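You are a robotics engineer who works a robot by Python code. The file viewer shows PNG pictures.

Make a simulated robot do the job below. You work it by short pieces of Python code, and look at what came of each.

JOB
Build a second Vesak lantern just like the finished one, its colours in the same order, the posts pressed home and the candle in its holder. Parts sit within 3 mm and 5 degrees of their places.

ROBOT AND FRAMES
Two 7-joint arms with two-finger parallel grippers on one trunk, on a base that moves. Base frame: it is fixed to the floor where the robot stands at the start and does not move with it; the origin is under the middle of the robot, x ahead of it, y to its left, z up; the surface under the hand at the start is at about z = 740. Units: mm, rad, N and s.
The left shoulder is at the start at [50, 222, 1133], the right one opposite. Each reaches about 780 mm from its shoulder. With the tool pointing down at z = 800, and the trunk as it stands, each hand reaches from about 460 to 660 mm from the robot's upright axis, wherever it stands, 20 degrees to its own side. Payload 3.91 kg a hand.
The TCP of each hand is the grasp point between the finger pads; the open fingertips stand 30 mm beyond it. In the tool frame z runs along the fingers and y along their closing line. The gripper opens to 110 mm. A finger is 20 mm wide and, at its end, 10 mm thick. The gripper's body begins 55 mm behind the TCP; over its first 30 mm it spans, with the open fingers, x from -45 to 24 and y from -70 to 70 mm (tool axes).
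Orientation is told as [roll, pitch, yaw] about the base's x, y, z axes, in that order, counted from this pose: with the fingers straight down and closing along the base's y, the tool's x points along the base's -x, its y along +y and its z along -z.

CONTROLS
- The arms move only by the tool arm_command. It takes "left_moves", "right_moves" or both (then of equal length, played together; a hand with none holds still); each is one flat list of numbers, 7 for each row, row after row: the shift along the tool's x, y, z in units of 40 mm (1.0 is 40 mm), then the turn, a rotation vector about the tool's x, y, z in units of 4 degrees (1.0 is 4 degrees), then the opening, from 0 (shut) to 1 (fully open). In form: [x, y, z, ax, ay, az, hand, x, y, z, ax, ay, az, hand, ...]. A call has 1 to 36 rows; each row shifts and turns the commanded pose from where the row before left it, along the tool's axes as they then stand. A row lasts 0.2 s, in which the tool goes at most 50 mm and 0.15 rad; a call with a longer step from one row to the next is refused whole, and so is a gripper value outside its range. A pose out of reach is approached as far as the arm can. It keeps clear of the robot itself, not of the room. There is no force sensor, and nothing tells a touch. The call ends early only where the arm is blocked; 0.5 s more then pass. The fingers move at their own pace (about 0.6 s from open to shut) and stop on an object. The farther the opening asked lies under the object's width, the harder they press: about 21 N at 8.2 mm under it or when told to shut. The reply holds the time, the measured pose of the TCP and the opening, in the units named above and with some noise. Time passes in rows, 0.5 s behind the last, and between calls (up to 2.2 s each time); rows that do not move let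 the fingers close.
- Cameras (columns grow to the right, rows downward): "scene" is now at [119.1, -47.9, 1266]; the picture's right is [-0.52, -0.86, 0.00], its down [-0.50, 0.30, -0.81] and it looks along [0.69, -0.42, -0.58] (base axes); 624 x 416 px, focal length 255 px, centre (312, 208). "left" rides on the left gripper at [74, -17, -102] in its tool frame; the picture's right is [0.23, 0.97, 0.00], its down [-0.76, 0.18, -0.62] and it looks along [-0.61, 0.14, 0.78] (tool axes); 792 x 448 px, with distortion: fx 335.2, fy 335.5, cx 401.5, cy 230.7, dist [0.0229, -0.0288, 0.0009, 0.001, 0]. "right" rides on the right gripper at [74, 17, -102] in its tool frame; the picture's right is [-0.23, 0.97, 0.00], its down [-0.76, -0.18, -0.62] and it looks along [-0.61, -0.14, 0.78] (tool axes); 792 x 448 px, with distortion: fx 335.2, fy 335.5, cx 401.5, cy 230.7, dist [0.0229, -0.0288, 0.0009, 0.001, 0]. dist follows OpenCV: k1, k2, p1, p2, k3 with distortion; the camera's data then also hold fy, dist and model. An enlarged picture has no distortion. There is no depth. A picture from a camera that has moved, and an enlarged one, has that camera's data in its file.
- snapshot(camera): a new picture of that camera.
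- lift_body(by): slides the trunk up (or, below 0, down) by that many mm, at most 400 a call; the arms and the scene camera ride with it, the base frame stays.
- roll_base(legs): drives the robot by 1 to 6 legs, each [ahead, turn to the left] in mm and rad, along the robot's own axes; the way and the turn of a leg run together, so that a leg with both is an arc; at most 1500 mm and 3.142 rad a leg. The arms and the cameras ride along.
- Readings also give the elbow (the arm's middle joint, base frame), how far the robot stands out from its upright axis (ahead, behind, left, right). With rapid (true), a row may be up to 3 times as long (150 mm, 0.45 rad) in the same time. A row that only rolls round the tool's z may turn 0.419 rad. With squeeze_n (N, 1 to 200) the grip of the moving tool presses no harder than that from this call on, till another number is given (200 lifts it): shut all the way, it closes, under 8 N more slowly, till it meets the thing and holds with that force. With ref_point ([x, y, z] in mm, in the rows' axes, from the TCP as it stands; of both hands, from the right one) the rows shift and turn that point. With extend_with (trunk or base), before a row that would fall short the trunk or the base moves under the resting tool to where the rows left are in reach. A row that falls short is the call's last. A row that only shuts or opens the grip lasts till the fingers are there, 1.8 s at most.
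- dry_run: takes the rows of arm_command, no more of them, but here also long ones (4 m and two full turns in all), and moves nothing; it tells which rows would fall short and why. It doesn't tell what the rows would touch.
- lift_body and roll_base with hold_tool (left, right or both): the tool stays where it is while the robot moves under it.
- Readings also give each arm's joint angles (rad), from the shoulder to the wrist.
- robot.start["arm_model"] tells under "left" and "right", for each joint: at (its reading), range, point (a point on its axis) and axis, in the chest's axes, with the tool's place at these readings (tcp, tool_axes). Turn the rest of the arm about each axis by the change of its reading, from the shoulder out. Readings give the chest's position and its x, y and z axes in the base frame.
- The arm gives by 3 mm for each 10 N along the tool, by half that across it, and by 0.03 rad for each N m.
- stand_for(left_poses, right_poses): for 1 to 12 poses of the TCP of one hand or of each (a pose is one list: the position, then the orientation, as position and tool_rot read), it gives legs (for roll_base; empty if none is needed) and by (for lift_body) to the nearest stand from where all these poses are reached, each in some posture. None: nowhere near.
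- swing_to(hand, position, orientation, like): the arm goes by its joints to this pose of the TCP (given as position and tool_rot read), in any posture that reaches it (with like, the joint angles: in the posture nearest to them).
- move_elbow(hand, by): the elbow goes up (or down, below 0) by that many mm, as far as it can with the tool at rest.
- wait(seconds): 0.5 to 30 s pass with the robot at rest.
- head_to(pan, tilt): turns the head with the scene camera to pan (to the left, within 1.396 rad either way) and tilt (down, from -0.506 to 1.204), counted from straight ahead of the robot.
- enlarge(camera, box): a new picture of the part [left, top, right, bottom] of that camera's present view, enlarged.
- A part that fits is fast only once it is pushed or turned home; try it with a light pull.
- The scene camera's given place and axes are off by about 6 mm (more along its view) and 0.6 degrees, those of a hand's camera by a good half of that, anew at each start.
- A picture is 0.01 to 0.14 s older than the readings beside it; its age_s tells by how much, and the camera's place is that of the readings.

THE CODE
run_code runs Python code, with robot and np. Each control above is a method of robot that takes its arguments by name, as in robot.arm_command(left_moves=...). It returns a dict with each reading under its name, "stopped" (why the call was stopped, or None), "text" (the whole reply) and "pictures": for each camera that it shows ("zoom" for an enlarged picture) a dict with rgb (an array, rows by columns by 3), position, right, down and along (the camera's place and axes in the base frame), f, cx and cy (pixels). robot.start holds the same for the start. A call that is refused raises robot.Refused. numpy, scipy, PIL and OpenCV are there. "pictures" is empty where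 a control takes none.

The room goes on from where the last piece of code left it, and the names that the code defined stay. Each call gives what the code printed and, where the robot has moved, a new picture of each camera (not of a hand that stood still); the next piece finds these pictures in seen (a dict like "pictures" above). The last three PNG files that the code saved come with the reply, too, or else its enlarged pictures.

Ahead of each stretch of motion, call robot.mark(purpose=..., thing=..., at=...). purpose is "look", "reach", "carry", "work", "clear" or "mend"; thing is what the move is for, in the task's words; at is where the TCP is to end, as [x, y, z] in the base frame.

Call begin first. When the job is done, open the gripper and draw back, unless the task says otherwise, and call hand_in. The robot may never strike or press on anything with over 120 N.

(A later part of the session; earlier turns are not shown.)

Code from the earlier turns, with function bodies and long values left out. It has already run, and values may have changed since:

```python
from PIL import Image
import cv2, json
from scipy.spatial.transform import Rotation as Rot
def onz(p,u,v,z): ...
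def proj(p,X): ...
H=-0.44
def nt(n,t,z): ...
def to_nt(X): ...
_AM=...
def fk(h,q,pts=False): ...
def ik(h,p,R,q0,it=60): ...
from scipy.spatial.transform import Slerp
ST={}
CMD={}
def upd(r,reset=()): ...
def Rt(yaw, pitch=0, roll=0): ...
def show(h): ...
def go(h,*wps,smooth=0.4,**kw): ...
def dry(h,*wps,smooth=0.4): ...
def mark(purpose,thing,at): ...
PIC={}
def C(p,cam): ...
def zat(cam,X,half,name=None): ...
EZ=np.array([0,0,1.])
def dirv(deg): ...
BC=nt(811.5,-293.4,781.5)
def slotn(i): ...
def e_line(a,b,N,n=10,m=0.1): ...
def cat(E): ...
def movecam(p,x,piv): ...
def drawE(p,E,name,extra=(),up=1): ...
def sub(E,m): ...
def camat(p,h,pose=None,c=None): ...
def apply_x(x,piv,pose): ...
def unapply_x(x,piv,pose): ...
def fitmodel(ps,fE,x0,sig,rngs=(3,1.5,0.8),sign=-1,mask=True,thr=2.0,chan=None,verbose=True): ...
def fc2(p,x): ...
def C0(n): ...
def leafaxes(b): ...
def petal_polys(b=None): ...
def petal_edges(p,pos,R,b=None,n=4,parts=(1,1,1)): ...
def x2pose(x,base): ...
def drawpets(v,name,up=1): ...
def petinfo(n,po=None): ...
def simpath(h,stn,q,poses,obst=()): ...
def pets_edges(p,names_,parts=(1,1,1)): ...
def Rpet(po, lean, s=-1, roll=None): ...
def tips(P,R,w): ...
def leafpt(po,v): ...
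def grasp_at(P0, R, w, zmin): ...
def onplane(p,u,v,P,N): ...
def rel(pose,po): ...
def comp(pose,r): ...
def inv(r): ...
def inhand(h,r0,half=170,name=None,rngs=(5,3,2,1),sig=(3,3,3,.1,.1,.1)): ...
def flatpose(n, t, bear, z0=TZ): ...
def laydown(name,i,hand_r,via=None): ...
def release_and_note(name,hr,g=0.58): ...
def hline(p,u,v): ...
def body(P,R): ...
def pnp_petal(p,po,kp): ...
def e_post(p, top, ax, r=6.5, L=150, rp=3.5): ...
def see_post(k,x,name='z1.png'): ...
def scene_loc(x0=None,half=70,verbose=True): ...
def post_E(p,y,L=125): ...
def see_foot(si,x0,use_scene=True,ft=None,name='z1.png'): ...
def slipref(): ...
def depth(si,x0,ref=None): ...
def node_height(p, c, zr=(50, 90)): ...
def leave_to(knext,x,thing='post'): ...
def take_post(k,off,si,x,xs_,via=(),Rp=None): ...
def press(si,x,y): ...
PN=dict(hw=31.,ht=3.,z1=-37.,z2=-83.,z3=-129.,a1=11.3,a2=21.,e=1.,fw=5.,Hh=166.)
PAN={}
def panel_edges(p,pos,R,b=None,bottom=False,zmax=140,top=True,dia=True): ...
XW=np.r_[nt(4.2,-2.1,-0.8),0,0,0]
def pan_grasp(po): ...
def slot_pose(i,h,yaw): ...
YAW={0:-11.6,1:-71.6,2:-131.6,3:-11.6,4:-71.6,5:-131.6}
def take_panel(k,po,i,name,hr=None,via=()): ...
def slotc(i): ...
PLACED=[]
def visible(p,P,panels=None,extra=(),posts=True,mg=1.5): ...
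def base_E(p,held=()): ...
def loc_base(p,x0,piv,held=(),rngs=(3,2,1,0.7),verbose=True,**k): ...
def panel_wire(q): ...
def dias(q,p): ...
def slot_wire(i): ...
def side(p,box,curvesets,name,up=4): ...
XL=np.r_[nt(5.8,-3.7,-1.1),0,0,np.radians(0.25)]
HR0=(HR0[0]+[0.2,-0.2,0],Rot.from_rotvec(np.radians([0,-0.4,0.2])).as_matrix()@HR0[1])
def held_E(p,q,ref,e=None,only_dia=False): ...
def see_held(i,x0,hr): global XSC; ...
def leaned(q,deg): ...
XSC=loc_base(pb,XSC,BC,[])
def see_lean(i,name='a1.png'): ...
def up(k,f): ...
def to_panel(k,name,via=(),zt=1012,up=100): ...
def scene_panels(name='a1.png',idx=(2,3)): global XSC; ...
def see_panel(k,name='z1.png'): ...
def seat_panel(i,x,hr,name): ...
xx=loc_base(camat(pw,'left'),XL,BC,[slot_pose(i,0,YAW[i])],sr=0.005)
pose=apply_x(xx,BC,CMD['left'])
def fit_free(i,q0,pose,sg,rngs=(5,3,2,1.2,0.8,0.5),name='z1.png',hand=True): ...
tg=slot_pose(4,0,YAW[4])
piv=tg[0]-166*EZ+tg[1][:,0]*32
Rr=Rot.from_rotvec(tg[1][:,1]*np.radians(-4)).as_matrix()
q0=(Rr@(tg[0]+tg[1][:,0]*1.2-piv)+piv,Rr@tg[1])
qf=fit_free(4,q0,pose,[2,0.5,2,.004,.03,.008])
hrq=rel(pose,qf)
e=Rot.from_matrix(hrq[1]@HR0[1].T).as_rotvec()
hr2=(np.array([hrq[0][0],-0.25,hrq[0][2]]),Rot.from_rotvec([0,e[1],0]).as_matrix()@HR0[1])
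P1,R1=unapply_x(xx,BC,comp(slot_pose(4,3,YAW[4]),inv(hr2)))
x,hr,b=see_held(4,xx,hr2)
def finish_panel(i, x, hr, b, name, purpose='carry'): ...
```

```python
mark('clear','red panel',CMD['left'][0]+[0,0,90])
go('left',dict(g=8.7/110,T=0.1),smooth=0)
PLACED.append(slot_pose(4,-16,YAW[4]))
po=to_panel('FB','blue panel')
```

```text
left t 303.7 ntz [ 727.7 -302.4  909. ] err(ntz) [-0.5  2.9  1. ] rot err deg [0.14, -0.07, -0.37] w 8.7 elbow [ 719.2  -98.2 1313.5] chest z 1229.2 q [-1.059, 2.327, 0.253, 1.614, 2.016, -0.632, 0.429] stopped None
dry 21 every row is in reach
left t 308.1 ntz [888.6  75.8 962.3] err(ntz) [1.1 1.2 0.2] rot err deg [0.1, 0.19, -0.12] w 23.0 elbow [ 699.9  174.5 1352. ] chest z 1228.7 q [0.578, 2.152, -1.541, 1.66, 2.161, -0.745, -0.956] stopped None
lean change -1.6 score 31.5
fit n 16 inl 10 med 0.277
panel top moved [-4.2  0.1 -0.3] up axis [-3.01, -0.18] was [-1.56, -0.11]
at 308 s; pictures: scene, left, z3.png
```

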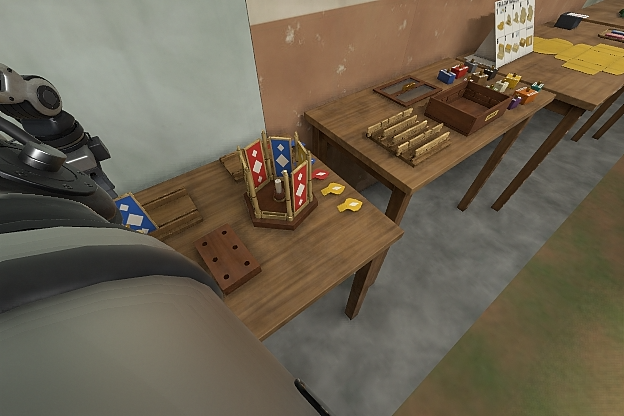

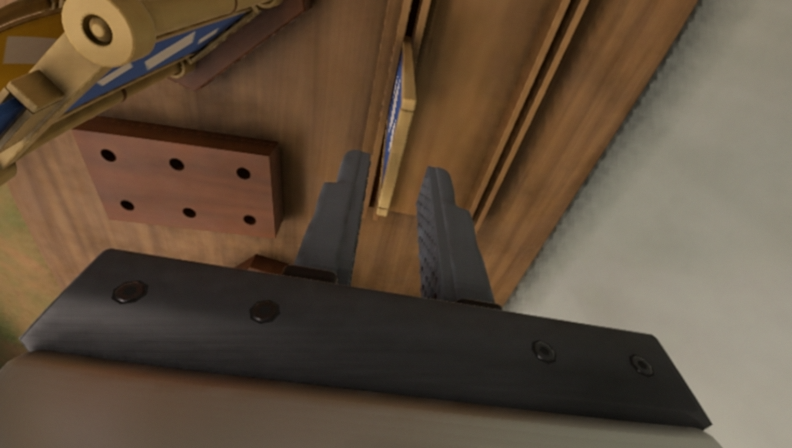

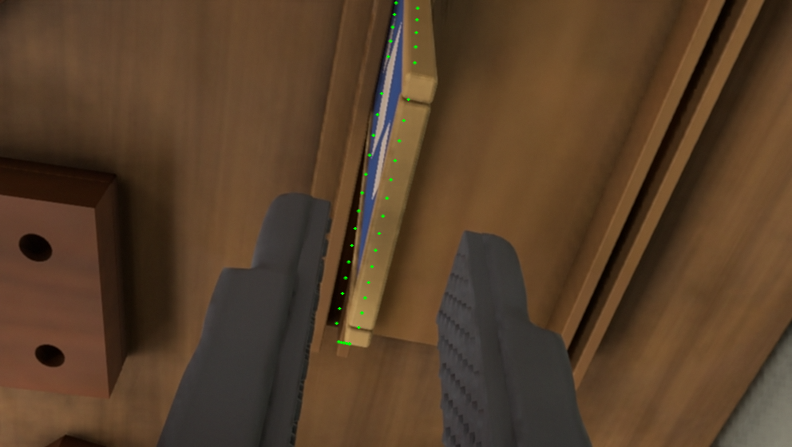

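```python
k='FB'
pz=zat('left',PAN[k][0]-[0,0,35],170);p=camat(pz,'left',apply_x(XW,BC,CMD['left']))
po=(PAN[k][0],leaned(PAN[k],1.3)[1])
def fE(p,x):
    q=x2pose(x,po);ex,ey,ez=q[1].T;hw=PN['hw']
    E=[e_line(q[0]-hw*ex+s*2.5*ey,q[0]+hw*ex+s*2.5*ey,s*ey,14,0.08) for s in(1,-1)]
    E+=[e_line(q[0]-hw*ex-2.5*ey,q[0]-hw*ex+2.5*ey,-ex,5,0.25)]
    E+=[e_line(q[0]+hw*ex+s*2.5*ey-3*ez,q[0]+hw*ex+s*2.5*ey-145*ez,s*ey,14,0.02) for s in(1,-1)]
    return cat(E)
xq=fitmodel(p,fE,np.zeros(6),[3,3,1,.02,.02,.01],(2.5,1.5,1,0.6),sign=-1,thr=3,chan=[.5,.5,0],mask=False)
drawE(p,fE(p,xq),'z3.png');po=x2pose(xq,po)
print(to_nt(po[0]-PAN[k][0]),np.round(np.degrees(to_nt(po[1][:,2]))[:2],2).tolist())
```

```text
fit n 26 inl 22 med 0.036
[-0.4  0.4  0.2] [-0.59, -0.25]
at 308 s; pictures: z3.png
```

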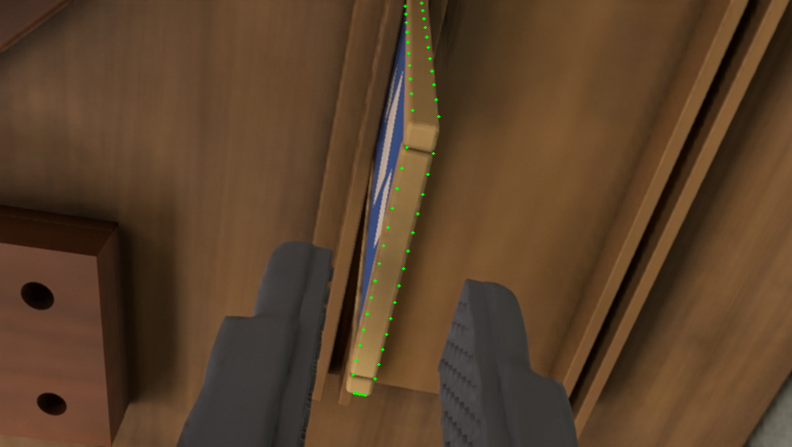

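```python
PAN['FB']=po
HR1=(np.array([-1.0,-0.25,-5.0]),HR0[1])
take_panel('FB',po,5,'blue panel',hr=HR1,via=[(865,-10)])
x,hr,b=see_held(5,XL+np.r_[nt(-1.5,1.2,1),0,0,0],HR1)
```

```text
left t 309.4 ntz [888.2  76.2 912.6] err(ntz) [-0.1  1.1  0.3] rot err deg [-0.06, 0.02, -0.18] w 23.0 elbow [ 718.8  166.  1320.7] chest z 1228.7 q [0.599, 2.025, -1.639, 1.585, 2.161, -0.665, -0.974] stopped None
left t 310.0 ntz [888.6  76.2 912.8] err(ntz) [0.3 1.2 0.5] rot err deg [-0.17, -0.22, -0.18] w 5.2 elbow [ 719.5  162.6 1322.9] chest z 1228.7 q [0.597, 2.026, -1.637, 1.587, 2.157, -0.66, -0.969] stopped None
dry 23 every row is in reach
left t 314.9 ntz [ 746.5 -234.1  949.2] err(ntz) [-0.5  1.6  0.3] rot err deg [0.14, 0.33, -0.19] w 5.2 elbow [ 737.8  -25.6 1341.6] chest z 1228.7 q [-0.726, 2.152, 0.047, 1.787, 1.957, -0.796, -0.684] stopped None
locate n 158 inl 130 med 0.126 shift [4.04, -0.86, -1.28] rot [0.47, 0.21, 0.15]
locate n 159 inl 121 med 0.116 shift [5.53, -1.87, -1.69] rot [0.05, 0.12, 0.31]
fit n 102 inl 102 med 0.031
e 1.97 foot in slot axes (along, across, up) [1.35, 2.9, 9.39] turn deg [0.35, -0.37, 0.06] | in-hand change [-0.18, 0.12, 1.86] [-0.13, -0.16, 0.16]
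at 315 s; pictures: scene, left, z1.png
```

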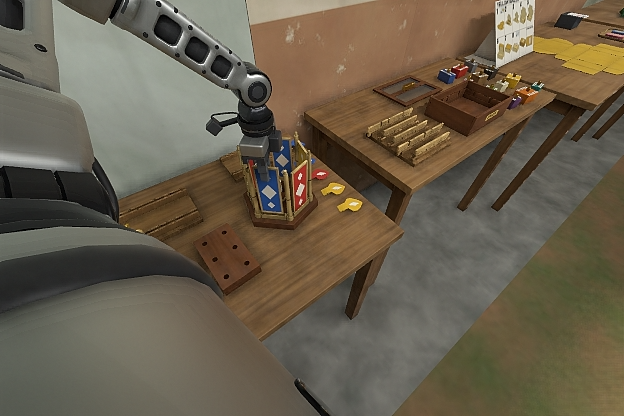

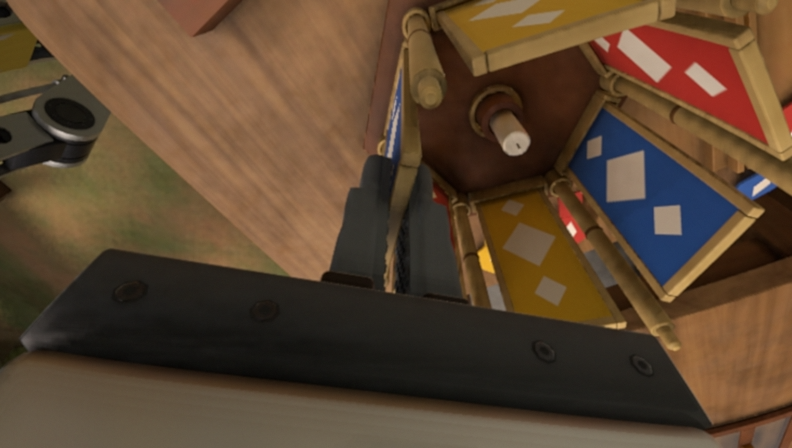

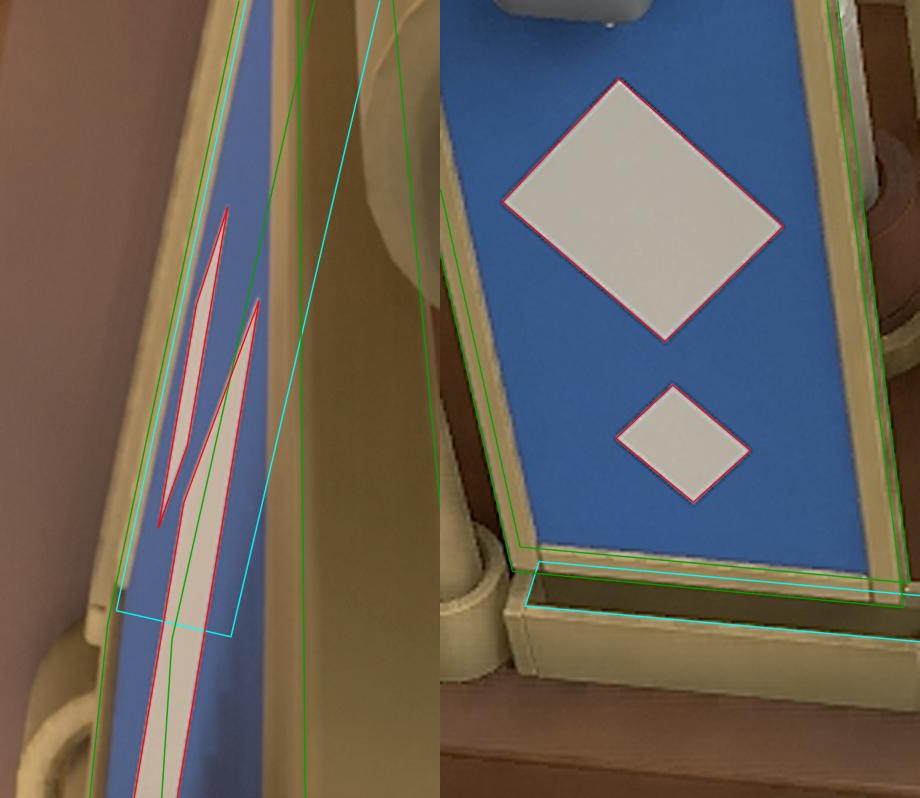

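```python
i=5;tg=slot_pose(i,0,YAW[i])
P1=CMD['left'][0]-tg[1]@np.array([b[0],b[1],b[2]-3.3])
mark('carry','blue panel',P1-[0,0,20])
go('left',dict(p=P1,v=20),smooth=0.2)
x,hr,b=see_held(5,x,hr)
if abs(b[0])<0.65 and abs(b[1])<1.0: res=finish_panel(5,x,hr,b,'blue panel')
```

```text
left t 315.8 ntz [ 747.3 -237.4  943.5] err(ntz) [-1.   1.2  0.7] rot err deg [0.19, 0.29, -0.19] w 5.2 elbow [ 737.9  -31.7 1334.4] chest z 1228.7 q [-0.764, 2.155, 0.068, 1.766, 1.958, -0.785, -0.688] stopped None
locate n 168 inl 130 med 0.111 shift [4.17, -0.51, -1.48] rot [0.33, 0.2, 0.17]
locate n 163 inl 124 med 0.129 shift [5.66, -1.83, -1.86] rot [0.02, 0.12, 0.31]
fit n 101 inl 101 med 0.031
e 1.95 foot in slot axes (along, across, up) [0.52, 0.21, 2.84] turn deg [0.25, -0.4, 0.1] | in-hand change [-0.18, -0.0, -0.09] [0.01, -0.12, 0.02]
left t 316.6 ntz [ 747.8 -236.3  936.8] err(ntz) [-0.5  2.3  1.3] rot err deg [0.14, 0.33, -0.19] w 5.2 elbow [ 736.7  -33.4 1331.1] chest z 1228.7 q [-0.794, 2.155, 0.079, 1.759, 1.953, -0.768, -0.684] stopped None
locate n 162 inl 127 med 0.104 shift [4.11, -0.79, -1.55] rot [0.31, 0.22, 0.16]
locate n 162 inl 124 med 0.115 shift [5.65, -1.84, -1.71] rot [0.05, 0.13, 0.3]
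fit n 100 inl 100 med 0.026
e 1.95 foot in slot axes (along, across, up) [0.35, 0.15, -4.42] turn deg [0.26, -0.39, 0.1] | in-hand change [-0.01, -0.0, 0.14] [0.01, -0.02, 0.0]
left t 317.6 ntz [ 747.7 -237.6  923.7] err(ntz) [-0.6  1.1  0.8] rot err deg [0.19, 0.21, -0.3] w 5.2 elbow [ 742.6  -40.3 1327.3] chest z 1228.8 q [-0.846, 2.162, 0.099, 1.744, 1.946, -0.742, -0.677] stopped None
locate n 155 inl 123 med 0.104 shift [3.9, -1.71, -0.25] rot [0.28, 0.13, 0.16]
locate n 164 inl 117 med 0.135 shift [5.83, -1.89, -1.94] rot [0.04, 0.11, 0.29]
fit n 100 inl 100 med 0.027
e 1.95 foot in slot axes (along, across, up) [-0.39, -0.22, -15.87] turn deg [0.19, -0.51, 0.1] | in-hand change [-0.16, -0.01, 0.1] [0.03, -0.1, 0.01]
at 318 s; pictures: scene, left, z1.png
```

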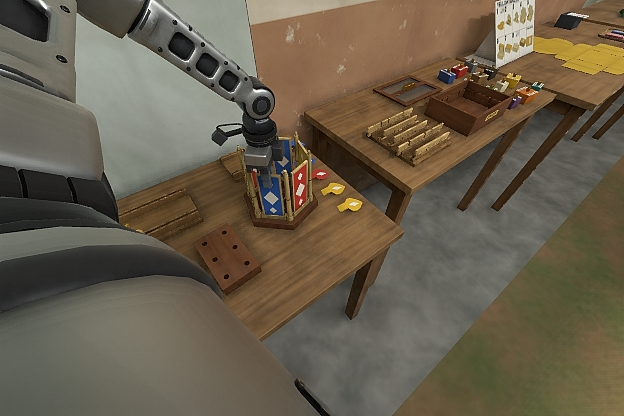

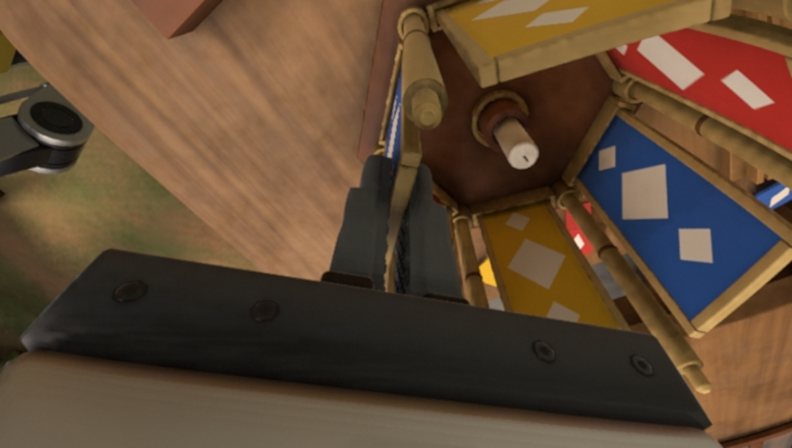

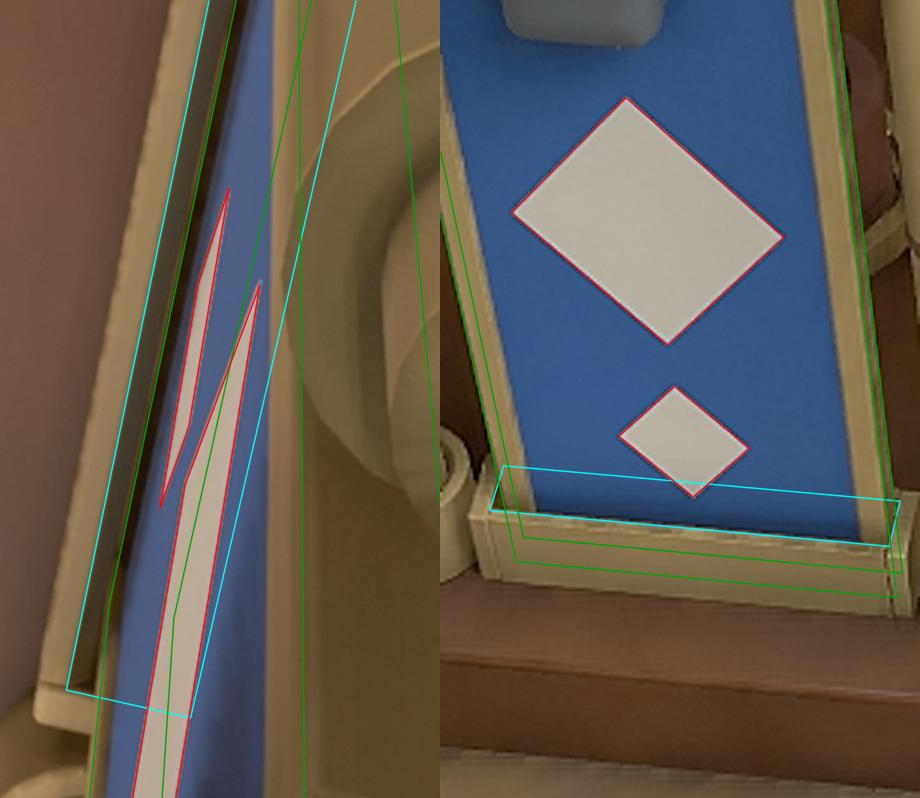

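```python
mark('clear','blue panel',CMD['left'][0]+[0,0,90])
go('left',dict(g=8.7/110,T=0.1),smooth=0)
PLACED.append(slot_pose(5,-16,YAW[5]))
```

```text
left t 318.2 ntz [ 746.7 -236.8  924.3] err(ntz) [-1.6  1.8  1.4] rot err deg [0.19, 0.29, -0.24] w 8.7 elbow [ 740.6  -39.2 1322.5] chest z 1228.7 q [-0.85, 2.161, 0.099, 1.742, 1.944, -0.74, -0.677] stopped None
at 318 s; pictures: scene, left
```

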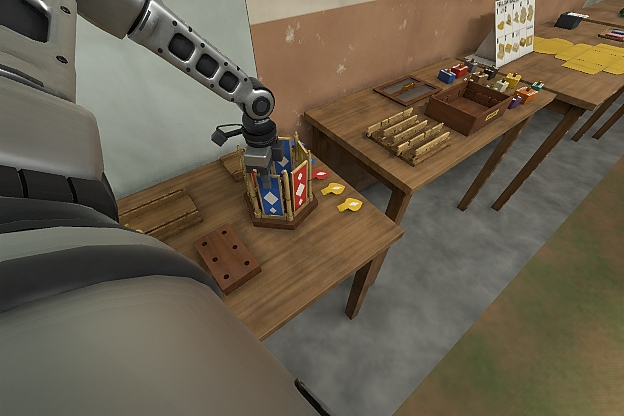

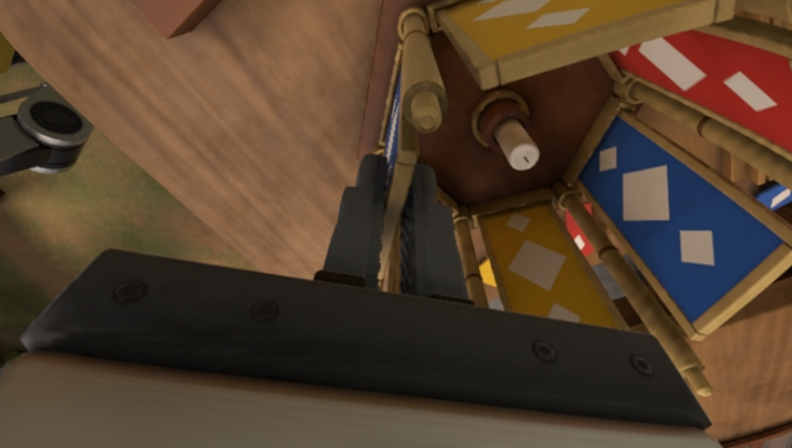

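```python
RG=dict(R=92.38,rc=11.5,hc=12.0,rh=4.6,wr=6.5,hr=9.0,hr0=1.0,li=13.0,lo=16.0,wi=2.7,wo=5.0,we=6.3,hb=21.0)
def ring_local(G=None,cam=None,blocks=True,n=16):
    G=G or RG;E=[];ez=np.array([0,0,1.])
    for k in range(6):
        a=np.radians(60*k);o=np.array([np.cos(a),np.sin(a),0]);w=np.array([-np.sin(a),np.cos(a),0]);ap=G['R']*np.cos(np.pi/6)
        c=G['R']*np.array([np.cos(a+np.pi/6),np.sin(a+np.pi/6),0])
        th=np.linspace(0,2*np.pi,n,endpoint=False);N=np.c_[np.cos(th),np.sin(th),0*th]
        E.append((c+G['hc']*ez+G['rc']*N,N,np.cross(N,ez)));E.append((c+G['hc']*ez+G['rh']*N,-N,np.cross(N,ez)))
        m=ap*o
        for s in (1,-1):
            for e in (1,-1):
                E.append(e_line(m+s*G['wr']*o+G['hr']*ez+e*22*w,m+s*G['wr']*o+G['hr']*ez+e*33*w,s*o,3))
            if blocks:
                E.append(e_line(m+s*G['wi']*o+G['hb']*ez-G['li']*w,m+s*G['wi']*o+G['hb']*ez+G['li']*w,-s*o,6))
                E.append(e_line(m+s*G['wo']*o+G['hb']*ez-G['li']*w,m+s*G['wo']*o+G['hb']*ez+G['li']*w,s*o,6))
                E.append(e_line(m+s*G['li']*w+G['hb']*ez-G['wi']*o,m+s*G['li']*w+G['hb']*ez+G['wi']*o,-s*w,3,0.25))
                E.append(e_line(m+s*G['lo']*w+G['hb']*ez-G['wo']*o,m+s*G['lo']*w+G['hb']*ez+G['wo']*o,s*w,3,0.2))
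    return cat(E)
def toW(E,q): return E[0]@q[1].T+q[0],E[1]@q[1].T,E[2]@q[1].T
def ringpose(n,t,z,psi): return nt(n,t,z),Rot.from_euler('z',H+np.radians(psi)).as_matrix()
def ring_wire(q,G=None):
    G=G or RG;W=[];ez=np.array([0,0,1.]);th=np.linspace(0,2*np.pi,32,endpoint=False);N=np.c_[np.cos(th),np.sin(th),0*th]
    for k in range(6):
        a=np.radians(60*k);o=np.array([np.cos(a),np.sin(a),0]);w=np.array([-np.sin(a),np.cos(a),0]);m=G['R']*np.cos(np.pi/6)*o
        c=G['R']*np.array([np.cos(a+np.pi/6),np.sin(a+np.pi/6),0])
        W+=[c+G['hc']*ez+G['rc']*N,c+G['hc']*ez+G['rh']*N]
        rect=lambda l,wd,h:np.array([m+h*ez+a_*l*w+b_*wd*o for a_,b_ in((1,1),(1,-1),(-1,-1),(-1,1))])
        W+=[rect(G['li'],G['wi'],G['hb']),rect(G['lo'],G['wo'],G['hb']),rect(35,G['wr'],G['hr'])]
    return [c@q[1].T+q[0] for c in W]
def overlay(p,W,name,up=2,box=None,col=(0,255,255),W2=()):
    Hh,Wd=p['rgb'].shape[:2];box=box or [0,0,Wd,Hh]
    im=cv2.resize(p['rgb'][box[1]:box[3],box[0]:box[2]],None,fx=up,fy=up,interpolation=cv2.INTER_CUBIC);im=np.ascontiguousarray(np.clip((im/255.)**0.8*255,0,255).astype(np.uint8))
    for WW,cl in ((W,col),(W2,(255,0,255))):
      for cv in WW:
        if ((cv-p['position'])@p['along']).min()<5: continue
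        uv=(proj(p,cv)-box[:2])*up-0.5
        if np.abs(uv).max()>20000: continue
        cv2.polylines(im,[np.round(uv*16).astype(np.int32)],True,cl,1,cv2.LINE_AA,4)
    if name: Image.fromarray(im).save(name)
    return im
p3=C(PIC['l3_ring'],'left');p8=C(PIC['l8_ring'],'left')
def hexfit(p,uvs,z):
    P=np.array([to_nt(onz(p,u/1.6,v/1.6,z)) for u,v in uvs]);print(P.round(1));return P
P3=hexfit(p3,[(535,314),(748,379),(783,552),(641,653),(460,606)],752)
P8=hexfit(p8,[(392,960-715),(703,829-715),(915,1023-715),(811,1286-715)],752)
print(np.linalg.norm(np.diff(P3,axis=0),axis=1),np.linalg.norm(np.diff(P8,axis=0),axis=1))
```

```text
[[ 911.3  299.8  752. ]
 [ 894.5  390.5  752. ]
 [ 964.2  449.9  752. ]
 [1052.1  419.9  752. ]
 [1068.1  329.4  752. ]]
[[ 913.8  298.6  752. ]
 [ 896.3  389.6  752. ]
 [ 966.4  449.6  752. ]
 [1053.8  418.8  752. ]]
[92.2 91.7 92.8 91.9] [92.7 92.4 92.7]
at 318 s; pictures: none, as the robot has not moved
```

```python
cen=(P3[0]+P3[3])/2;psi=np.degrees(np.arctan2(*((P3[0]+P3[1])/2-cen)[[1,0]]));print(cen,psi)
q3=ringpose(cen[0],cen[1],740,psi);q8=ringpose(cen[0]+2,cen[1]-0.8,740,psi)
keys=['rc','rh','wr','hr','li','lo','wi','wo','hb']
def Gof(v): G=dict(RG);G.update(zip(keys,v));return G
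def fE(p,x):
    q=x2pose(x[:6],q3) if p is p3 else x2pose(x[6:12],q8)
    E=toW(ring_local(Gof(x[12:])),q)
    if p is p8:
        uv=proj(p,E[0]);E=sub(E,~((uv[:,0]<360)&(uv[:,1]>205)))
    return E
x0=np.r_[np.zeros(12),[RG[k] for k in keys]]
xr=fitmodel([p3,p8],fE,x0,[3,3,2,.01,.01,.02]*2+[1,1,1,2,1.5,1.5,1,1,3],(2,1.5,1,0.7,0.5),sign=-1,thr=2)
print(np.round(xr,2).tolist(),{k:round(v,2) for k,v in zip(keys,xr[12:])})
G1=Gof(xr[12:])
overlay(p8,ring_wire(x2pose(xr[6:12],q8),G1),'a1.png',3,[180,0,640,447])
overlay(p3,ring_wire(x2pose(xr[:6],q3),G1),'a2.png',4,[220,160,530,440]);
```

```text
[981.7 359.9 752. ] -169.41585416939677
Traceback (most recent call last):
  File "code138", line 12, in <module>
    xr=fitmodel([p3,p8],fE,x0,[3,3,2,.01,.01,.02]*2+[1,1,1,2,1.5,1.5,1,1,3],(2,1.5,1,0.7,0.5),sign=-1,thr=2)
  File "code41", line 23, in fitmodel
    x=least_squares(lambda x:np.r_[er(x)*wt/0.25,(x-x0)/sig],x,x_scale=sig,max_nfev=6).x
      ~~~~~~~~~~~~~^^^^^^^^^^^^^^^^^^^^^^^^^^^^^^^^^^^^^^^^^^^^^^^^^^^^^^^^^^^^^^^^^^^
  File "code41", line 23, in <lambda>
    x=least_squares(lambda x:np.r_[er(x)*wt/0.25,(x-x0)/sig],x,x_scale=sig,max_nfev=6).x
                                   ~~^^^
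  File "code41", line 20, in er
    def er(x): return np.concatenate([((proj(p,fE(p,x)[0][ok])-e[ok])*n[ok]).sum(1)/s for p,(e,n,ok,s) in zip(ps,F)])
                                               ~~~~~~~~~~^^^^
IndexError: boolean index did not match indexed array along axis 0; size of axis is 328 but size of corresponding boolean axis is 329
at 318 s; pictures: none, as the robot has not moved
```

```python
uv=proj(p8,toW(ring_local(),q8)[0]);m8=~((uv[:,0]<360)&(uv[:,1]>205))
def fE(p,x):
    q=x2pose(x[:6],q3) if p is p3 else x2pose(x[6:12],q8)
    E=toW(ring_local(Gof(x[12:])),q)
    return sub(E,m8) if p is p8 else E
xr=fitmodel([p3,p8],fE,x0,[3,3,2,.01,.01,.02]*2+[1,1,1,2,1.5,1.5,1,1,3],(2,1.5,1,0.7,0.5),sign=-1,thr=2)
print(np.round(xr,2).tolist(),{k:round(v,2) for k,v in zip(keys,xr[12:])})
G1=Gof(xr[12:])
overlay(p8,ring_wire(x2pose(xr[6:12],q8),G1),'a1.png',3,[180,0,640,447])
overlay(p3,ring_wire(x2pose(xr[:6],q3),G1),'a2.png',4,[220,160,530,440]);
```

```text
fit n 764 inl 722 med 0.075
[1.11, 0.31, -1.22, 0.0, -0.0, 0.0, 0.28, -0.31, 0.24, -0.0, -0.0, 0.0, 10.5, 4.1, 7.04, 7.54, 12.76, 16.19, 3.0, 5.5, 21.0] {'rc': np.float64(10.5), 'rh': np.float64(4.1), 'wr': np.float64(7.04), 'hr': np.float64(7.54), 'li': np.float64(12.76), 'lo': np.float64(16.19), 'wi': np.float64(3.0), 'wo': np.float64(5.5), 'hb': np.float64(21.0)}
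at 318 s; pictures: a1.png, a2.png
```

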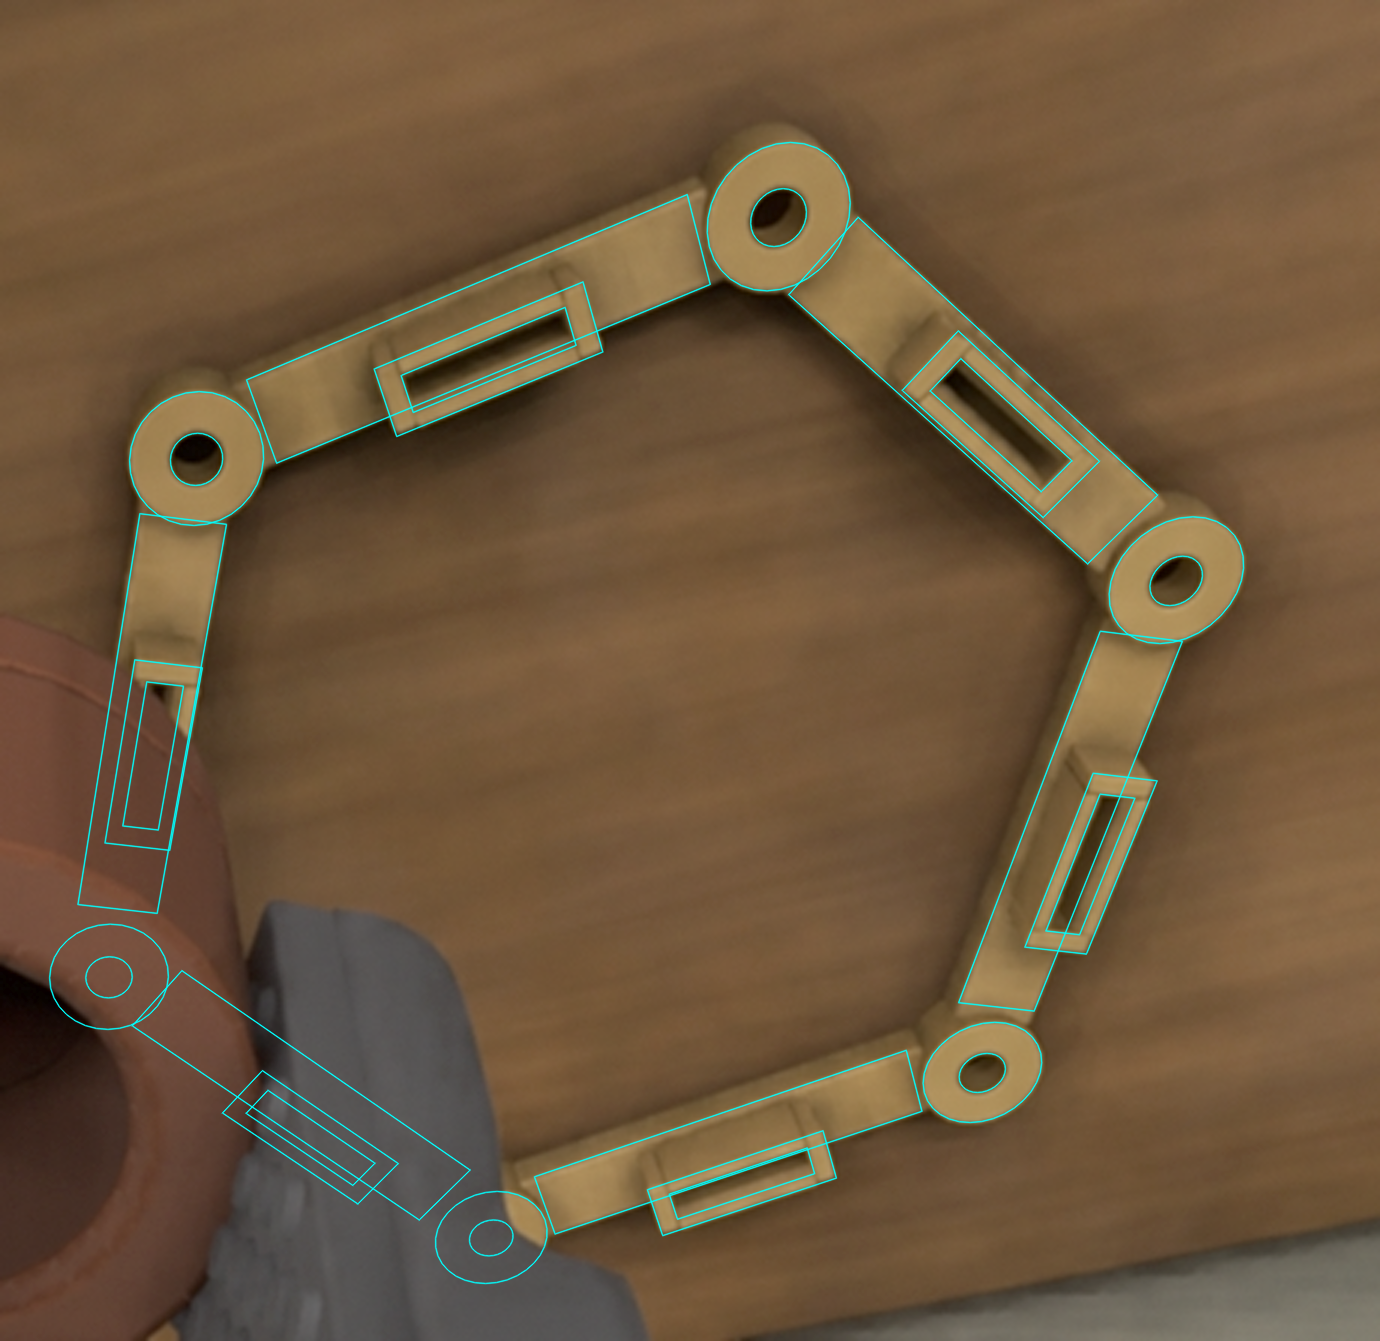

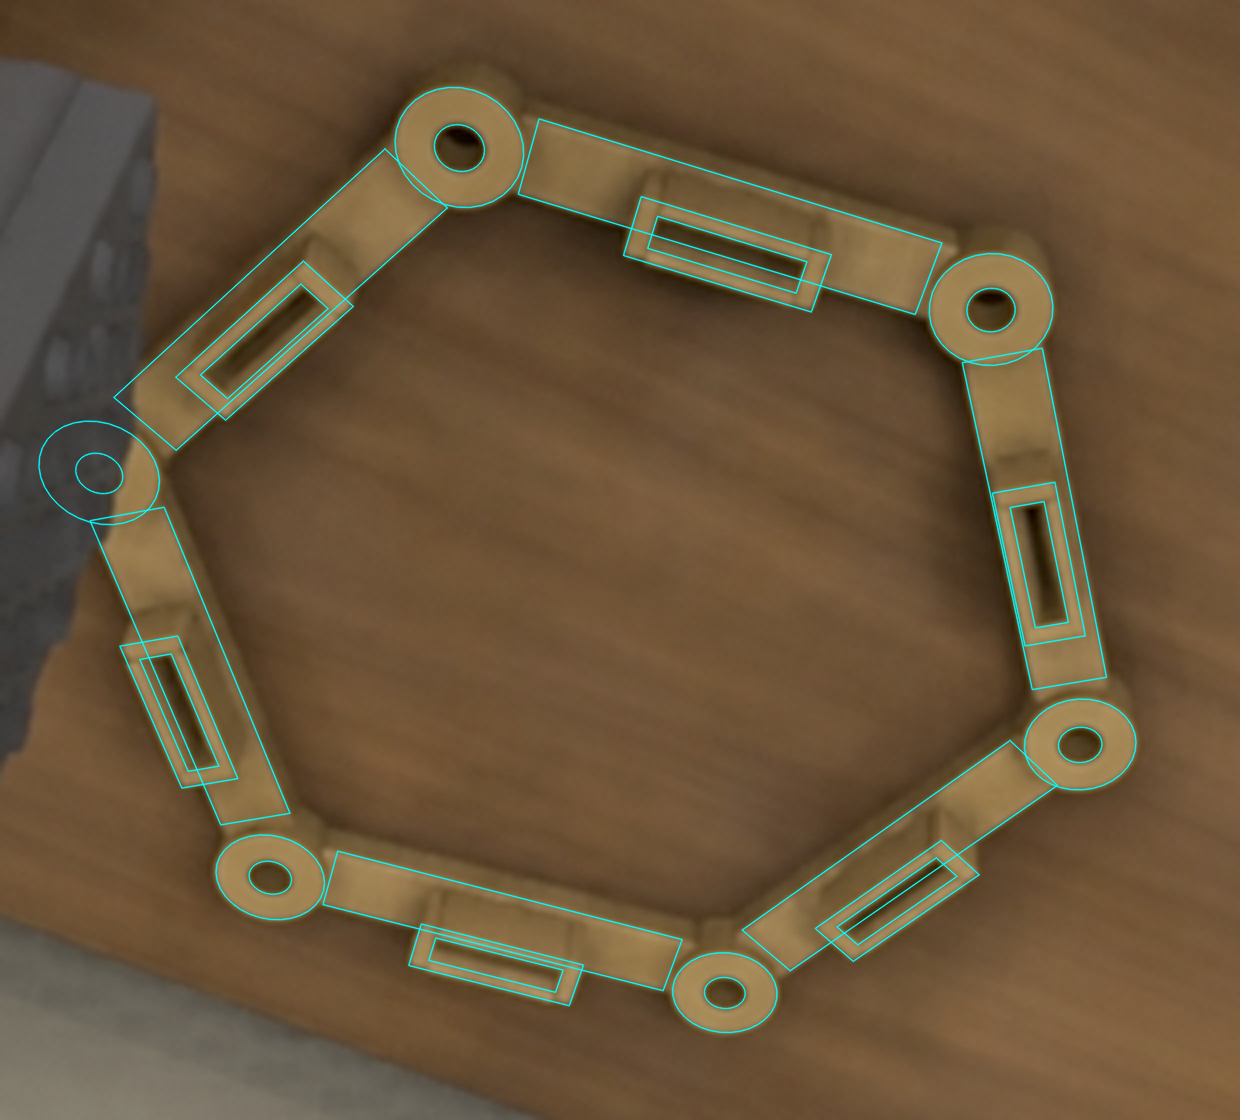

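```python
RG.update({k:float(v) for k,v in G1.items()})
qa=x2pose(xr[:6],q3);qb=x2pose(xr[6:12],q8)
def psi_of(q): v=to_nt(q[1][:,0]);return np.degrees(np.arctan2(v[1],v[0]))
print(to_nt(qa[0]),psi_of(qa),to_nt(qb[0]),psi_of(qb))
RING0=ringpose(983.5,359.5,739.8,-169.3)
def ring_grasp(q,k=0,h=9.0):
    a=np.radians(60*k);o=q[1]@[np.cos(a),np.sin(a),0];z=q[1][:,2]
    Z=-z;Y=-o;return q[0]+80*o+(h+30)*z,np.array([np.cross(Y,Z),Y,Z]).T
Pg,Rg=ring_grasp(RING0);print(to_nt(Pg),np.abs(Rg-Rt(-79.3)).max())
p0=CMD['left'][0]
w=[dict(g=0.25,T=0.3),dict(p=np.r_[p0[:2],1010],v=160),dict(p=nt(890,0,1015)),dict(p=nt(903,290,1000),R=Rg),dict(p=np.r_[Pg[:2],930]),dict(p=Pg+[0,0,55],v=150)]
d=dry('left',*w,dict(p=Pg))
print(ST.keys() if isinstance(ST,dict) else ST)
```

```text
[982.5 360.6 738.8] -169.39074900235502 [984.1 358.9 740.2] -169.40573504169225
[904.9 344.6 778.8] 1.1102230246251565e-16
dry 28 left hand would fall short: row 27, 28 (row 27: joint 3 at its end (1 is at the shoulder); short by 10.0 mm and 0.0 rad; the last pose is in reach with the trunk moved by -50.0 mm; with extend_with the robot looks for a place from which the rows are in reach)
dict_keys(['stopped', 't', 'left_position', 'left_tool_rot', 'left_width', 'left_joint angles', 'left_elbow', 'right_position', 'right_tool_rot', 'right_width', 'right_joint angles', 'right_elbow', 'trunk travel left (down, up)', 'robot x, y, heading', 'stands out', 'chest position', 'chest axes', 'head pan, tilt', 'arm_model', "left joints allow a turn about the tool's z of", 'stopped in leg 2', "right joints allow a turn about the tool's z of", 'stopped in leg 1'])
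at 318 s; pictures: scene
```

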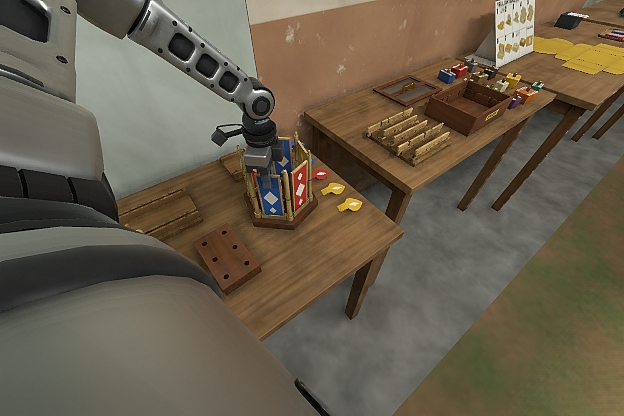

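```python
cp=np.array(ST['chest position']);ca=np.array(ST['chest axes']);print(to_nt(cp),ca,ST['robot x, y, heading'],ST['trunk travel left (down, up)'])
print(_AM['left']['rng'].round(2).tolist())
Rch=ca.reshape(3,3).T if ca.size==9 else None
q=np.array(ST['left_joint angles'])
pp,RR=fk('left',q);print(to_nt(Rch@pp+cp),to_nt(CMD['left'][0]))
Pp=BC*[1,1,0]+80*dirv(slotn(4))+[0,0,934+39]
for dz in (0,-50,-100):
    print('dz',dz)
    simpath('left',(cp+[0,0,dz],Rch),q,[('up',np.r_[p0[:2],1010],CMD['left'][1]),('via',nt(890,0,1015),Rt(-100)),('via2',nt(903,290,1000),Rg),('hov',Pg+[0,0,55],Rg),('grasp',Pg,Rg),('lift',np.r_[Pg[:2],1010],Rg),('via',nt(880,0,1020),Rg),('above',Pp+[0,0,40],Rt(-71.6)),('place',Pp,Rt(-71.6))],obst=[(704,137,110,1025)])
```

```text
[ 239.8   28.6 1228.7] [[-0.2 -1.   0. ]
 [ 1.  -0.2  0. ]
 [ 0.   0.   1. ]] [228.3, -79.1, -1.768] [-472.0, 11.0]
[[-1.15, 2.97], [-0.4, 2.57], [-2.57, 2.57], [0.03, 2.51], [-2.86, 2.86], [-2.01, 2.01], [-3.0, 3.0]]
[ 748.4 -236.6  924.2] [ 748.3 -238.6  922.9]
dz 0
up         err   0.0 elbow [ 732.   -1. 1361.] wrist [ 747. -240. 1200.] clear [251] [-0.52, 2.15, 0.01, 1.81, 2.01, -0.95, -0.71]
via        err   0.0 elbow [ 704.  138. 1378.] wrist [ 890.    0. 1205.] clear [217] [0.33, 2.18, -1.17, 1.66, 2.25, -0.88, -1.04]
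via2       err   0.0 elbow [ 662.  232. 1338.] wrist [ 903.  290. 1190.] clear [215] [0.87, 2.28, -2.02, 1.2, 2.52, -0.97, -1.58]
hov        err   0.0 elbow [ 672.  240. 1158.] wrist [ 905.  345. 1024.] clear [92] [1.91, 2.19, -2.54, 0.55, 2.08, -1.05, -1.74]
grasp      err  18.2 elbow [ 689.  186. 1099.] wrist [898. 343. 976.] clear [32] [2.41, 2.17, -2.55, 0.1, 1.8, -1.12, -1.94]
lift       err  41.6 elbow [ 714.  200. 1204.] wrist [ 945.  373. 1198.] clear [177] [1.66, 1.96, -2.55, 0.05, 2.47, -1.57, -1.98]
via        err   0.0 elbow [ 690.  190. 1105.] wrist [ 880.    0. 1210.] clear [80] [2.43, 2.19, -1.95, 1.71, 1.14, -1.97, -0.53]
above      err   0.0 elbow [ 744.  -49. 1305.] wrist [ 736. -319. 1203.] clear [244] [2.14, 1.02, -2.48, 1.56, 1.88, -1.19, 0.42]
place      err   0.0 elbow [ 743.  -61. 1292.] wrist [ 736. -319. 1163.] clear [241] [2.04, 1.0, -2.49, 1.54, 1.87, -1.09, 0.42]
dz -50
up         err   0.0 elbow [ 725.   18. 1329.] wrist [ 747. -240. 1200.] clear [210] [-0.36, 2.17, -0.0, 1.82, 2.07, -1.08, -0.74]
via        err   0.0 elbow [ 688.  158. 1337.] wrist [ 890.    0. 1205.] clear [209] [0.45, 2.25, -1.12, 1.66, 2.21, -1.05, -1.02]
via2       err   0.0 elbow [ 640.  244. 1301.] wrist [ 903.  290. 1190.] clear [205] [0.9, 2.38, -1.86, 1.2, 2.37, -1.13, -1.5]
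hov        err   0.0 elbow [ 673.  250. 1168.] wrist [ 905.  345. 1024.] clear [100] [1.54, 2.17, -2.47, 0.76, 2.35, -1.0, -1.72]
grasp      err   0.0 elbow [ 672.  237. 1101.] wrist [905. 345. 969.] clear [46] [1.96, 2.2, -2.55, 0.52, 2.05, -1.06, -1.75]
lift       err   0.0 elbow [ 635.  265. 1266.] wrist [ 905.  345. 1200.] clear [197] [1.1, 2.38, -1.86, 0.97, 2.22, -1.3, -1.62]
via        err   0.0 elbow [ 682.  169. 1335.] wrist [ 880.    0. 1210.] clear [209] [0.51, 2.26, -1.13, 1.71, 2.16, -1.08, -0.61]
above      err   0.0 elbow [ 715.  -55. 1319.] wrist [ 736. -319. 1203.] clear [212] [-0.71, 2.3, 0.32, 1.56, 2.17, -1.12, 0.31]
place      err   0.0 elbow [ 718.  -68. 1304.] wrist [ 736. -319. 1163.] clear [211] [-0.81, 2.3, 0.32, 1.57, 2.14, -1.02, 0.32]
dz -100
up         err   0.0 elbow [ 716.   32. 1294.] wrist [ 747. -240. 1200.] clear [172] [-0.25, 2.2, 0.01, 1.79, 2.14, -1.21, -0.78]
via        err   0.0 elbow [ 676.  174. 1290.] wrist [ 890.    0. 1205.] clear [168] [0.54, 2.28, -1.04, 1.63, 2.18, -1.23, -1.0]
via2       err   0.0 elbow [ 624.  254. 1255.] wrist [ 903.  290. 1190.] clear [164] [0.93, 2.45, -1.7, 1.18, 2.25, -1.3, -1.46]
hov        err   0.0 elbow [ 656.  265. 1146.] wrist [ 905.  345. 1024.] clear [93] [1.41, 2.27, -2.2, 0.88, 2.18, -1.09, -1.63]
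grasp      err   0.0 elbow [ 665.  256. 1103.] wrist [905. 345. 969.] clear [54] [1.64, 2.22, -2.39, 0.75, 2.15, -1.05, -1.67]
lift       err   0.0 elbow [ 633.  256. 1239.] wrist [ 905.  345. 1200.] clear [159] [0.99, 2.4, -1.77, 0.93, 2.28, -1.39, -1.65]
via        err   0.0 elbow [ 662.  155. 1320.] wrist [ 880.    0. 1210.] clear [175] [0.4, 2.38, -1.05, 1.67, 2.33, -1.13, -0.71]
above      err   0.0 elbow [ 665.  -68. 1328.] wrist [ 736. -319. 1203.] clear [181] [-0.56, 2.54, 0.04, 1.54, 2.54, -1.07, 0.09]
place      err   0.0 elbow [ 671.  -81. 1314.] wrist [ 736. -319. 1163.] clear [181] [-0.64, 2.53, 0.04, 1.56, 2.51, -0.97, 0.11]
at 318 s; pictures: none, as the robot has not moved
```

```python
hd=np.degrees(ST['robot x, y, heading'][2]-H);print(hd)
MT=[nt(704+r*np.cos(np.radians(a)),137+r*np.sin(np.radians(a)),z) for a in 14+60*np.arange(6) for r,z in((104,1022),(92,990))]
def simpath2(h,stn,q,poses,pts_ob):
    c,Rc=stn;p0,R0_=fk(h,q)
    for nm,p,R in poses:
        p1=Rc.T@(p-c);R1=Rc.T@R;sl=Slerp([0,1],Rot.from_matrix([R0_,R1]));cu=cf=1e9;em=0
        for s in np.linspace(0,1,10)[1:]:
            q,e=ik(h,p0+(p1-p0)*s,sl(s).as_matrix(),q);em=max(em,e)
            _,_,P,A=fk(h,q,True);P=P@Rc.T+c
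            cu=min(cu,np.linalg.norm(np.linspace(P[1],P[3],16)[:,None]-np.array(pts_ob)[None],axis=2).min())
            cf=min(cf,np.linalg.norm(np.linspace(P[3],P[5],16)[:,None]-np.array(pts_ob)[None],axis=2).min())
        p0,R0_=p1,R1
        print('%-8s err %5.1f elbow'%(nm,em),to_nt(P[3]).round(),'wrist',to_nt(P[5]).round(),'clear up/fore %d %d'%(cu,cf),np.round(q,2).tolist())
    return q
for back,dz in ((130,-50),(170,-50),(170,-90)):
    c2=cp-Rch[:,0]*back+[0,0,dz];print('back',back,'dz',dz,to_nt(c2).round())
    qq,_=ik('left',Rch.T@(np.r_[p0[:2],1080]-cp),Rch.T@CMD['left'][1],q)
    Pp5=BC*[1,1,0]+80*dirv(slotn(5))+[0,0,934+39]
    simpath2('left',(c2,Rch),qq,[('via',nt(870,100,1075),Rt(-100)),('via2',nt(903,310,1040),Rg),('hov',Pg+[0,0,55],Rg),('grasp',Pg,Rg),('lift',np.r_[Pg[:2],1010],Rg),('via',nt(900,0,1020),Rg),('above',Pp+[0,0,40],Rt(-71.6)),('place4',Pp,Rt(-71.6)),('place5',Pp5,Rt(-131.6))],MT)
```

```text
-76.08879519337333
back 130 dz -50 [ 208.  155. 1179.]
via      err   0.0 elbow [ 657.  281. 1338.] wrist [ 870.  100. 1265.] clear up/fore 225 231 [0.45, 2.24, -0.92, 1.55, 2.2, -1.27, -0.98]
via2     err   0.0 elbow [ 629.  341. 1316.] wrist [ 903.  310. 1230.] clear up/fore 233 243 [0.75, 2.32, -1.53, 1.28, 2.29, -1.22, -1.22]
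hov      err   0.0 elbow [ 680.  330. 1204.] wrist [ 905.  345. 1024.] clear up/fore 185 148 [1.21, 1.99, -2.27, 1.05, 2.4, -0.84, -1.39]
grasp    err   0.0 elbow [ 669.  341. 1135.] wrist [905. 345. 969.] clear up/fore 150 119 [1.79, 2.04, -2.54, 0.89, 2.05, -0.92, -1.32]
lift     err   0.0 elbow [ 625.  375. 1263.] wrist [ 905.  345. 1200.] clear up/fore 165 132 [1.08, 2.3, -1.61, 1.21, 2.03, -1.32, -1.21]
via      err   0.0 elbow [ 725.  229. 1198.] wrist [ 900.    0. 1210.] clear up/fore 169 176 [0.72, 1.66, -0.7, 1.29, 1.63, -1.61, -0.39]
above    err   0.0 elbow [ 641.  -53. 1141.] wrist [ 736. -319. 1203.] clear up/fore 97 97 [1.37, 0.56, -0.79, 0.68, 0.92, -1.83, 0.03]
place4   err   0.0 elbow [ 640.  -49. 1121.] wrist [ 736. -319. 1163.] clear up/fore 135 136 [1.29, 0.56, -0.78, 0.68, 0.92, -1.76, 0.04]
place5   err   0.0 elbow [ 696.   36. 1102.] wrist [ 752. -240. 1163.] clear up/fore 82 82 [1.1, 0.89, -0.79, 1.17, 1.14, -1.81, -0.86]
back 170 dz -50 [ 198.  193. 1179.]
via      err   0.0 elbow [ 666.  294. 1329.] wrist [ 870.  100. 1265.] clear up/fore 238 225 [0.32, 2.16, -0.76, 1.46, 2.19, -1.31, -0.93]
via2     err   0.0 elbow [ 633.  362. 1318.] wrist [ 903.  310. 1230.] clear up/fore 244 243 [0.67, 2.27, -1.44, 1.29, 2.3, -1.21, -1.14]
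hov      err   0.0 elbow [ 685.  343. 1211.] wrist [ 905.  345. 1024.] clear up/fore 197 155 [1.04, 1.91, -2.16, 1.07, 2.47, -0.81, -1.33]
grasp    err   3.1 elbow [ 704.  308. 1177.] wrist [903. 343. 971.] clear up/fore 167 122 [1.16, 1.72, -2.55, 0.95, 2.84, -0.7, -1.53]
lift     err   0.0 elbow [ 638.  363. 1309.] wrist [ 905.  345. 1200.] clear up/fore 181 138 [0.69, 2.24, -1.59, 1.23, 2.38, -1.13, -1.26]
via      err   0.0 elbow [ 709.  208. 1271.] wrist [ 900.    0. 1210.] clear up/fore 213 207 [-0.39, 1.95, -0.05, 1.14, 2.1, -1.32, -0.49]
above    err  51.2 elbow [ 636.    9. 1271.] wrist [ 718. -262. 1211.] clear up/fore 212 216 [-1.13, 2.55, 0.6, 0.88, 2.32, -1.23, 0.08]
place4   err  60.2 elbow [ 638.   10. 1270.] wrist [ 716. -253. 1179.] clear up/fore 213 243 [-1.13, 2.55, 0.49, 0.97, 2.38, -1.1, 0.08]
place5   err  53.8 elbow [ 640.   11. 1268.] wrist [ 749. -235. 1165.] clear up/fore 212 236 [-1.13, 2.55, 0.34, 0.93, 2.53, -1.14, -1.1]
back 170 dz -90 [ 198.  193. 1139.]
via      err   0.0 elbow [ 660.  296. 1297.] wrist [ 870.  100. 1265.] clear up/fore 205 194 [0.32, 2.19, -0.68, 1.41, 2.2, -1.42, -0.94]
via2     err   0.0 elbow [ 625.  368. 1283.] wrist [ 903.  310. 1230.] clear up/fore 214 242 [0.7, 2.3, -1.34, 1.25, 2.25, -1.34, -1.12]
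hov      err   0.0 elbow [ 670.  363. 1190.] wrist [ 905.  345. 1024.] clear up/fore 179 154 [1.02, 2.02, -1.99, 1.15, 2.3, -0.91, -1.24]
grasp    err   0.0 elbow [ 685.  345. 1156.] wrist [905. 345. 969.] clear up/fore 155 129 [1.19, 1.89, -2.28, 1.04, 2.42, -0.81, -1.32]
lift     err   0.0 elbow [ 626.  378. 1268.] wrist [ 905.  345. 1200.] clear up/fore 167 141 [0.78, 2.29, -1.48, 1.21, 2.25, -1.29, -1.21]
via      err   0.0 elbow [ 707.  213. 1238.] wrist [ 900.    0. 1210.] clear up/fore 178 203 [-0.33, 1.96, -0.0, 1.11, 2.06, -1.44, -0.49]
above    err  46.1 elbow [ 635.    8. 1233.] wrist [ 720. -267. 1206.] clear up/fore 177 205 [-1.13, 2.55, 0.71, 0.8, 2.24, -1.35, 0.08]
place4   err  51.2 elbow [ 636.    9. 1231.] wrist [ 718. -262. 1171.] clear up/fore 178 212 [-1.13, 2.55, 0.6, 0.88, 2.32, -1.23, 0.08]
place5   err  44.7 elbow [ 644.   18. 1233.] wrist [ 752. -240. 1163.] clear up/fore 177 208 [-1.11, 2.52, 0.46, 0.88, 2.42, -1.27, -1.07]
at 318 s; pictures: none, as the robot has not moved
```

```python
p0=CMD['left'][0]
mark('clear','blue panel',np.r_[p0[:2],1085])
go('left',dict(g=0.2,T=0.3),dict(p=np.r_[p0[:2],985],v=140),dict(p=np.r_[p0[:2],1085]+nt(30,0,0),v=220,R=Rt(-115),g=0.27))
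PIC['l33']=camat(zat('left',BC+[0,0,90],210),'left');PIC['s33']=C(zat('scene',BC+[0,0,85],62),'scene')
mark('reach','top ring',Pg)
r=robot.roll_base(legs=[[-130,0]]);upd(r,reset=('left','right'));print(r['stopped'],to_nt(np.array(ST['chest position'])),np.degrees(ST['robot x, y, heading'][2]-H))
r=robot.lift_body(by=-70);upd(r,reset=('left','right'));print(r['stopped'],to_nt(np.array(ST['chest position'])));show('left')
Image.fromarray(PIC['l33']['rgb']).resize((1584,894)).save('a1.png');Image.fromarray(PIC['s33']['rgb']).resize((1560,1040)).save('a2.png')
```

```text
left t 320.8 ntz [ 779.6 -236.9 1086.7] err(ntz) [1.3 1.7 1.7] rot err deg [0.07, 0.28, -0.11] w 29.8 elbow [ 719.2   26.5 1386.8] chest z 1230.2 q [-0.314, 2.185, -0.047, 1.703, 2.154, -1.141, -0.595] stopped None
None [ 209.5  153.8 1228.9] -75.68772473678175
None [ 208.4  154.5 1160.7]
left t 323.8 ntz [ 747.5 -111.2 1016.5] err(ntz) [0. 0. 0.] rot err deg [0.0, 0.0, 0.0] w 29.8 elbow [ 687.   146.  1319.2] chest z 1160.7 q [-0.314, 2.187, -0.049, 1.703, 2.155, -1.14, -0.597] stopped None
at 324 s; pictures: scene, right, left, a1.png, a2.png
```

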